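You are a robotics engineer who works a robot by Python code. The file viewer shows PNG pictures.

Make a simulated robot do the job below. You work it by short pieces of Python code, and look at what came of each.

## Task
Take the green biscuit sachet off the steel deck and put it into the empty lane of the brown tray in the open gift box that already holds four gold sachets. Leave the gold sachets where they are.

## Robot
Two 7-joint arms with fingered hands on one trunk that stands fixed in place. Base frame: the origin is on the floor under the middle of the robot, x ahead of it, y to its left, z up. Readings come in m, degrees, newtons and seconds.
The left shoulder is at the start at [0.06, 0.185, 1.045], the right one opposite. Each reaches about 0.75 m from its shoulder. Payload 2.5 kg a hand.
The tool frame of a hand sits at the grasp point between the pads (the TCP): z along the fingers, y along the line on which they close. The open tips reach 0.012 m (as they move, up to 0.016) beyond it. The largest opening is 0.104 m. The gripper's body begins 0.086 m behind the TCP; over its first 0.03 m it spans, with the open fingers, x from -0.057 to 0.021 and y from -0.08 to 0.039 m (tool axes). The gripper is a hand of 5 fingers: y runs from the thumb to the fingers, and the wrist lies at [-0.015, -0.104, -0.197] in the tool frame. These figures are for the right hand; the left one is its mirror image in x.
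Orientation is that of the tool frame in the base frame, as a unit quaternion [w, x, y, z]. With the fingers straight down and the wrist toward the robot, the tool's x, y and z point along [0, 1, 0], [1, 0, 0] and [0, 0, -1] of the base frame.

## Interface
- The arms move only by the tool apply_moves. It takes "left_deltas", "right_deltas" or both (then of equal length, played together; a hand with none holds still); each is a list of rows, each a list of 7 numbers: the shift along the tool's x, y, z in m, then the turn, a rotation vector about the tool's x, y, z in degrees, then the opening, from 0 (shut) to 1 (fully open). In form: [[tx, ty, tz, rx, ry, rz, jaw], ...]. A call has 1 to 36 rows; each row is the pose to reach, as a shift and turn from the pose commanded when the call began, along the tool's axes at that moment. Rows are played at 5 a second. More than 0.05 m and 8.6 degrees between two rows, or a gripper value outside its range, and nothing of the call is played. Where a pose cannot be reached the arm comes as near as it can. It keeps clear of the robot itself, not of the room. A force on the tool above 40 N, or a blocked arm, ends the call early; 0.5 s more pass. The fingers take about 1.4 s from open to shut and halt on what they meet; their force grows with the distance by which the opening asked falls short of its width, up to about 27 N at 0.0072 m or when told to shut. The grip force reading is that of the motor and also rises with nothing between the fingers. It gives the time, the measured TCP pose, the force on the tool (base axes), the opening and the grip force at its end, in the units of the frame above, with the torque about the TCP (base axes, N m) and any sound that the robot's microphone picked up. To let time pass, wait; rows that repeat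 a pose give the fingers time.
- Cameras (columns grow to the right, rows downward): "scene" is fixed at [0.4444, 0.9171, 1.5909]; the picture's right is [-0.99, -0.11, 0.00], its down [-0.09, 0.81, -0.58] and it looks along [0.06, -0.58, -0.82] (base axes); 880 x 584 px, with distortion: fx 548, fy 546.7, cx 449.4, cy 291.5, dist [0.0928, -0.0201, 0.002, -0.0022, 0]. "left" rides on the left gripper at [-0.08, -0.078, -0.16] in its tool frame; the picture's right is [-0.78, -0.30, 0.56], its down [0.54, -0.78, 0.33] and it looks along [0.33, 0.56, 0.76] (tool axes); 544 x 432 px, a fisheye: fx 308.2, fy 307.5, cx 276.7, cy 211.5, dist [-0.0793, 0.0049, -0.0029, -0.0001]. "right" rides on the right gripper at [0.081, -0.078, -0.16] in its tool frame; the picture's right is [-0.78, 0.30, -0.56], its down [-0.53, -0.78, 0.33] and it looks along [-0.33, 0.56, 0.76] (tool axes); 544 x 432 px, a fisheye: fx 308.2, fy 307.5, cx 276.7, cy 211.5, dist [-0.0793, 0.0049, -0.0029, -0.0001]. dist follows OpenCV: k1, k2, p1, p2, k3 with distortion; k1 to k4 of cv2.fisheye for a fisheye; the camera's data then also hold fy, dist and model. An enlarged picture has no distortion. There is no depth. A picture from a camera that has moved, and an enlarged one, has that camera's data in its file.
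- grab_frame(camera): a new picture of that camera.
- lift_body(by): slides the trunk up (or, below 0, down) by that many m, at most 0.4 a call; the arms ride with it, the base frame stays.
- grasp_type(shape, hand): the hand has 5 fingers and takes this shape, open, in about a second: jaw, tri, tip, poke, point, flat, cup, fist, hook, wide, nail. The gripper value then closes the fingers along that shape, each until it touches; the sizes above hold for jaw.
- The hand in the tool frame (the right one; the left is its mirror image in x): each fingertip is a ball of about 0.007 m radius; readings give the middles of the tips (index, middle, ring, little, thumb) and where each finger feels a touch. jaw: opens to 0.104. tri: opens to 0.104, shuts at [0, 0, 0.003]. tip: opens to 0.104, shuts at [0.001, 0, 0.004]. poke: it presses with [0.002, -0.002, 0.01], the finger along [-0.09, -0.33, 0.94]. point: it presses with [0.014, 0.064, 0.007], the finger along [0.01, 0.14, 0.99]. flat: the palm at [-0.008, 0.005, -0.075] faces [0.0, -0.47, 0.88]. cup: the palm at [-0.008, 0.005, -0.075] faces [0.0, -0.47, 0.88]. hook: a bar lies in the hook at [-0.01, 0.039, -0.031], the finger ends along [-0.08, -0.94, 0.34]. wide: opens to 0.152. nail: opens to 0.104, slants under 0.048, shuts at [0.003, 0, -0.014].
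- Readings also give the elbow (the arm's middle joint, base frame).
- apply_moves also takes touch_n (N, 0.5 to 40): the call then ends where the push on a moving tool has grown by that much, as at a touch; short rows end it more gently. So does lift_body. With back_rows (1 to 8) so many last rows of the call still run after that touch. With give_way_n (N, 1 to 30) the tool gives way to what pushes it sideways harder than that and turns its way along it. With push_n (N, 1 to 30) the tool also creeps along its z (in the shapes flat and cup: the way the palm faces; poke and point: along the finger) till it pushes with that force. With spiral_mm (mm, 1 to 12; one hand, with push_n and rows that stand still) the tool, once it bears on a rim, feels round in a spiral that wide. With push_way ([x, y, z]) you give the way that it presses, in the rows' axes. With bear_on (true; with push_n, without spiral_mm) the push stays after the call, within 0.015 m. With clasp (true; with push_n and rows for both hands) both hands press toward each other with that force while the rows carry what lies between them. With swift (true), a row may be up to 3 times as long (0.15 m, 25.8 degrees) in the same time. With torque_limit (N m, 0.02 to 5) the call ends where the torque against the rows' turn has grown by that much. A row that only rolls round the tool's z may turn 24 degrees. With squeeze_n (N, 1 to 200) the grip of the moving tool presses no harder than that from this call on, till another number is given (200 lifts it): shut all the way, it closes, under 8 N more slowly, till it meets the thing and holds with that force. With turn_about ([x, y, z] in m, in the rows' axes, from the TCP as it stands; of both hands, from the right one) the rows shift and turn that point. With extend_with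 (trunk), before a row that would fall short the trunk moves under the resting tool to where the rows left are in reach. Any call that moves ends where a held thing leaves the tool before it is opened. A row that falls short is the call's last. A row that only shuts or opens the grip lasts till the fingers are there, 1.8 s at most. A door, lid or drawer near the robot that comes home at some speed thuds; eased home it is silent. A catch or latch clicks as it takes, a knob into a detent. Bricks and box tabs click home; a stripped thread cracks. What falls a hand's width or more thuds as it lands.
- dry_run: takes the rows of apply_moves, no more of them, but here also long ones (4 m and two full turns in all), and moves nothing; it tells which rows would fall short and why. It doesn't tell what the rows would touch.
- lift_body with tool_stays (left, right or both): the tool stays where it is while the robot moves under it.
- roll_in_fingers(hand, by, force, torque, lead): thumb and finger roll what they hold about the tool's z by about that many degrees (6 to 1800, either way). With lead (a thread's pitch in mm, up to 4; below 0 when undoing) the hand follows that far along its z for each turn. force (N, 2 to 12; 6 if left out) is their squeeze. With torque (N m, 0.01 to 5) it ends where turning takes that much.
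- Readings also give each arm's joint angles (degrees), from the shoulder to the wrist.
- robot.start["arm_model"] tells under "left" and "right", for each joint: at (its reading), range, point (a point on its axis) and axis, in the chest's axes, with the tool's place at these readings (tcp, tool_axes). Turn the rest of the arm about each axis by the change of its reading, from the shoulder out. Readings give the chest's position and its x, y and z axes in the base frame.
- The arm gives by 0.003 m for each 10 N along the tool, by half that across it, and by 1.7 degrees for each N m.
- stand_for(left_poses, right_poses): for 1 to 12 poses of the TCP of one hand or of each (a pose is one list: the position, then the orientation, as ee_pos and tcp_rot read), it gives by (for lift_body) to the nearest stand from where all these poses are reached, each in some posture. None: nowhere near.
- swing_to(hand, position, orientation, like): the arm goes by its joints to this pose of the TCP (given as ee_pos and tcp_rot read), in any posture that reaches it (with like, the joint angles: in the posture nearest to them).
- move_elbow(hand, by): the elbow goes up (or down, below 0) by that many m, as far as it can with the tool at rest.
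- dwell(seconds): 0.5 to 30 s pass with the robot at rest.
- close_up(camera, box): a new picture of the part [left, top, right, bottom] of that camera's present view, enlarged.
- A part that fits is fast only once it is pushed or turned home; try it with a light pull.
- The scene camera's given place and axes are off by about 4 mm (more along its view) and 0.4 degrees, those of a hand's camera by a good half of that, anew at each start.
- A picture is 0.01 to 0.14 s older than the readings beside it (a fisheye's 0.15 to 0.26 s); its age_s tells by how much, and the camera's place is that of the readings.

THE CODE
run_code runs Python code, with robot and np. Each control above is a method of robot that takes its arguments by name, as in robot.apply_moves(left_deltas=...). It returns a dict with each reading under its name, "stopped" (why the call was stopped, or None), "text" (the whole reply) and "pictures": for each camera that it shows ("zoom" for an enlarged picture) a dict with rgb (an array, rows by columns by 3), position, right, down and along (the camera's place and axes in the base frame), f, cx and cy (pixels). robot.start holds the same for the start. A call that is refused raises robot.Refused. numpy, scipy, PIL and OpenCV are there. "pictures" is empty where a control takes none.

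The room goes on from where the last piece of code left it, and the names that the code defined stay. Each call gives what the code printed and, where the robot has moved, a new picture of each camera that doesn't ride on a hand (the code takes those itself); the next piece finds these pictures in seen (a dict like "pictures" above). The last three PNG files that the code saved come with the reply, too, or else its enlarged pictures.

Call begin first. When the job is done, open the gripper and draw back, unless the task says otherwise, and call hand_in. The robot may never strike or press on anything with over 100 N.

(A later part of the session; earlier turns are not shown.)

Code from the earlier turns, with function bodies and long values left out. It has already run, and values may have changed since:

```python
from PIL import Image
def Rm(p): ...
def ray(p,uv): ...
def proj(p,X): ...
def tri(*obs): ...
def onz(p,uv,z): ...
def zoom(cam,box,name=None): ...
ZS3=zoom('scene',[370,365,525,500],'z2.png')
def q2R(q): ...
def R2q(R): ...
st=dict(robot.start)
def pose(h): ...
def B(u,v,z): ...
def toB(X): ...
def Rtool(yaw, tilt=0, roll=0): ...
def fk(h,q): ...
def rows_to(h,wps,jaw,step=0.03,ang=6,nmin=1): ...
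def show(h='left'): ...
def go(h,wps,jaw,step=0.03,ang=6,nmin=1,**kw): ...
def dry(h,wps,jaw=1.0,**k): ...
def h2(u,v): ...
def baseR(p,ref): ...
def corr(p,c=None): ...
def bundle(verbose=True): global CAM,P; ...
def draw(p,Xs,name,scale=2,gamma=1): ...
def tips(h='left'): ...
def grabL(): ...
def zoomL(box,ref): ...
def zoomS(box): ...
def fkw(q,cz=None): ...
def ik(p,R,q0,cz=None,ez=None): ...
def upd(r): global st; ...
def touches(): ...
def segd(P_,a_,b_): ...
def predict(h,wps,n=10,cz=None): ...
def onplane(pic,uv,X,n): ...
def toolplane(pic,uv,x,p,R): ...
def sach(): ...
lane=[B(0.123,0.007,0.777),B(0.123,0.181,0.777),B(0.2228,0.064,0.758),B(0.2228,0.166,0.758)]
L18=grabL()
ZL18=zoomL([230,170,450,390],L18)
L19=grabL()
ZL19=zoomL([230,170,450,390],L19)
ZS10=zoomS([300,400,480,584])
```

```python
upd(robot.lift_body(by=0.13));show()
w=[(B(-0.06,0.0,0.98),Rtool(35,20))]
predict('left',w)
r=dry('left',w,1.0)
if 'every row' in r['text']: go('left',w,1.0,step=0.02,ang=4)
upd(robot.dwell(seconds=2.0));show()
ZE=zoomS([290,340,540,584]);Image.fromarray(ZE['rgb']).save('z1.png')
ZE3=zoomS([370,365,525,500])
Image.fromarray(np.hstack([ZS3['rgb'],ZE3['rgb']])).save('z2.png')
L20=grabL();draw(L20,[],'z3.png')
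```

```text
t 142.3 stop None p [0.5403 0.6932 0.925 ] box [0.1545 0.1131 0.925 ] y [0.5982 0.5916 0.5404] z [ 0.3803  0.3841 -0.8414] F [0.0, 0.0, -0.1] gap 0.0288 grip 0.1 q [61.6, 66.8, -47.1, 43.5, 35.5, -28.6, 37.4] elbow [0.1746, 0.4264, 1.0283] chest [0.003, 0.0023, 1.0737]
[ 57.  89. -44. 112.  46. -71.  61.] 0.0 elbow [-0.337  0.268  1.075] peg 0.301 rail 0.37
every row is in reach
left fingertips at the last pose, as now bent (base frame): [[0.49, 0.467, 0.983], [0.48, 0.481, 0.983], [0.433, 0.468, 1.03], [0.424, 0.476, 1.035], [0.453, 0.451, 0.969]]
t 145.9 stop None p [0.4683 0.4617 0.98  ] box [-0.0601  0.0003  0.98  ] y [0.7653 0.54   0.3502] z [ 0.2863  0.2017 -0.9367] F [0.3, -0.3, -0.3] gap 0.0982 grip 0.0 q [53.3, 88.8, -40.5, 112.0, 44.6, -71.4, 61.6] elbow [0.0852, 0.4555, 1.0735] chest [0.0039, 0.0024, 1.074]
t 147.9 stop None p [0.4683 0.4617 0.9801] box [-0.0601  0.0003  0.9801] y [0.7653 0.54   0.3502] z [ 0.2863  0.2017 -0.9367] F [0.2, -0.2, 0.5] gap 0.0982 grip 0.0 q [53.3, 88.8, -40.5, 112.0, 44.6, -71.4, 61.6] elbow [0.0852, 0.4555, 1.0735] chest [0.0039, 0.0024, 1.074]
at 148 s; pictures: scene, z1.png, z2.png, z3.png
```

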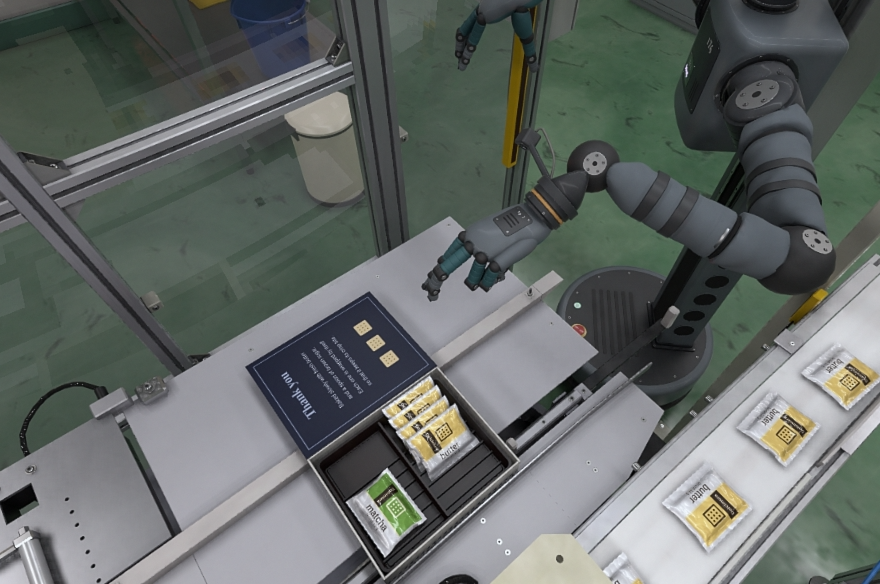

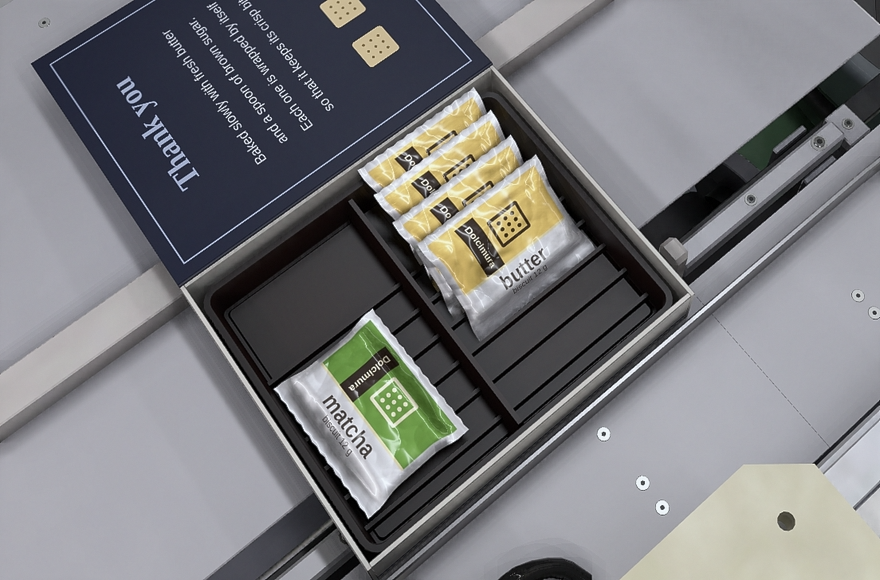

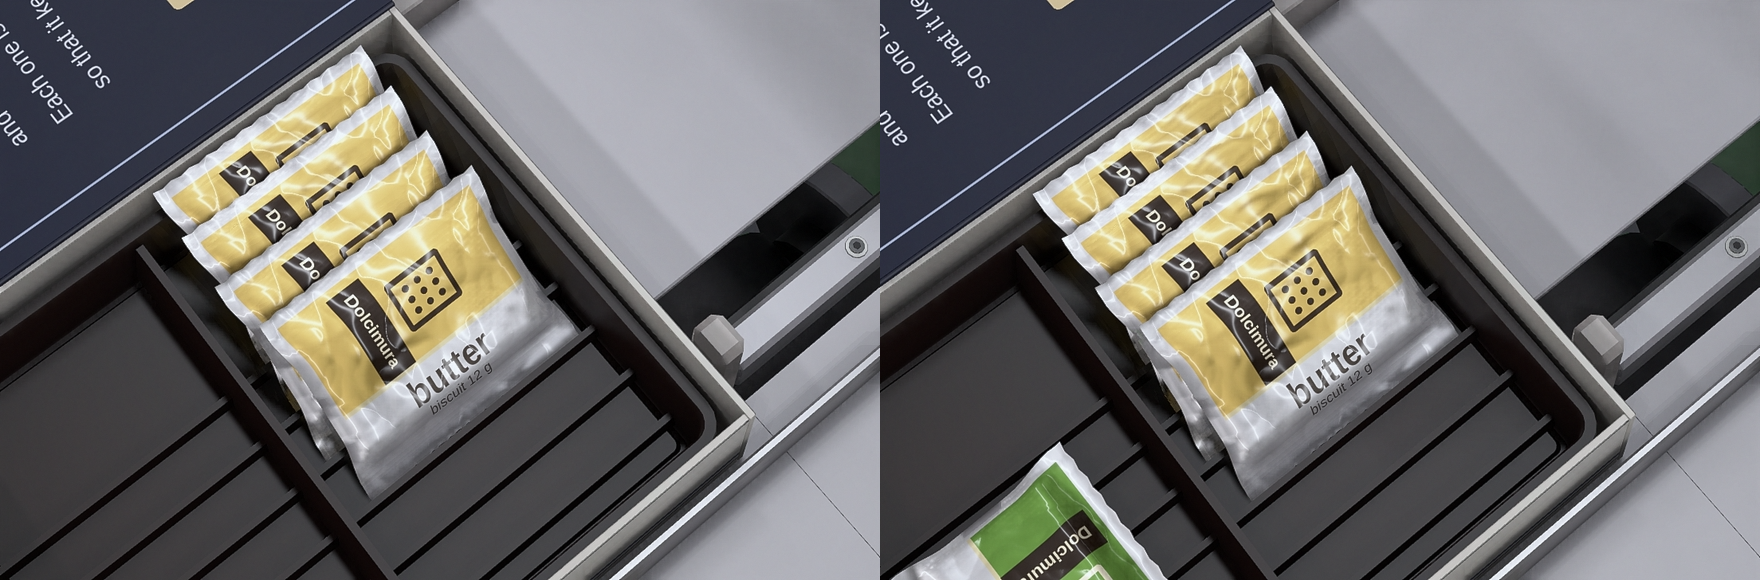

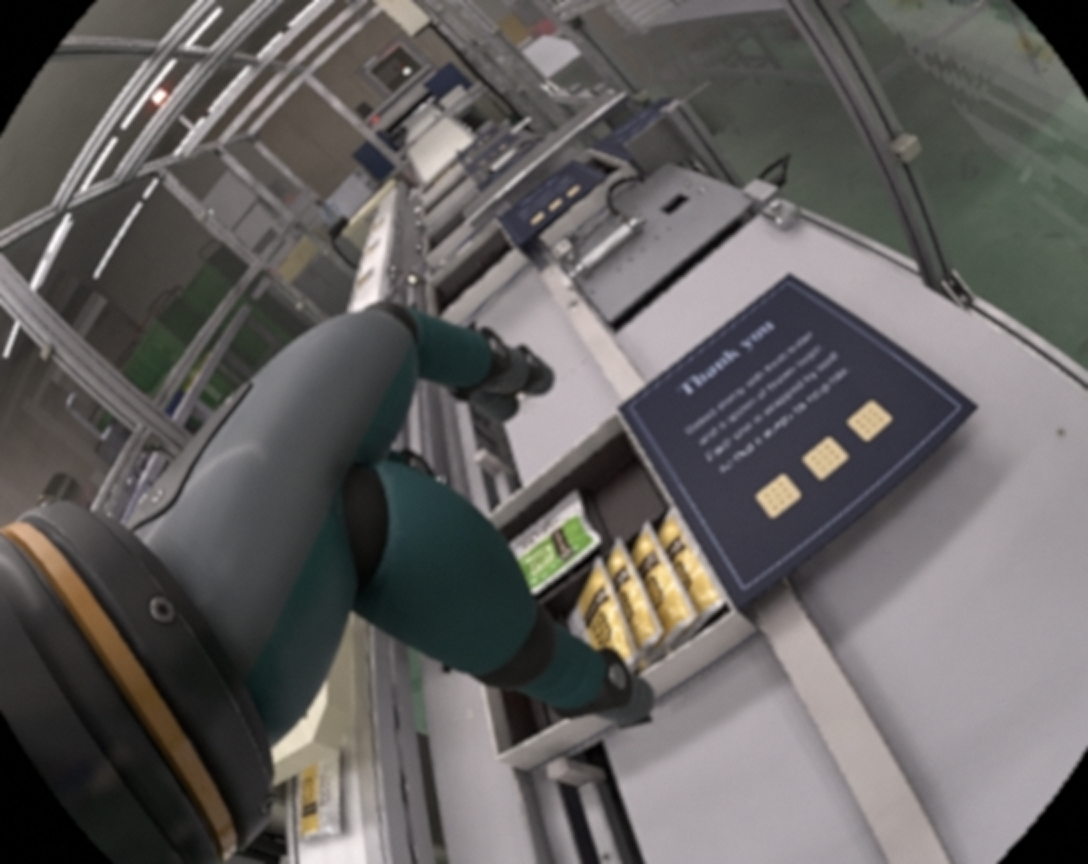

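```python
for uv in [(373,309),(468,429),(371,517),(275,390)]: print(toB(onz(corr(ZE),uv,0.763)))
print('lane u 0.123..0.223, v 0.007..0.181')
print(toB(tri((corr(ZE),(373,309)),(corr(ZL19),h2(535,380)))[0]),toB(tri((corr(ZE),(275,390)),(corr(ZL19),h2(455,177)))[0]))
```

```text
[0.1482 0.0683 0.763 ]
[0.1457 0.1616 0.763 ]
[0.2178 0.1646 0.763 ]
[0.222  0.0711 0.763 ]
lane u 0.123..0.223, v 0.007..0.181
[0.1484 0.0695 0.7656] [0.2221 0.0719 0.7655]
at 148 s; pictures: none, as the robot has not moved
```

Request:
hand_in()

```text
Handed in.
```

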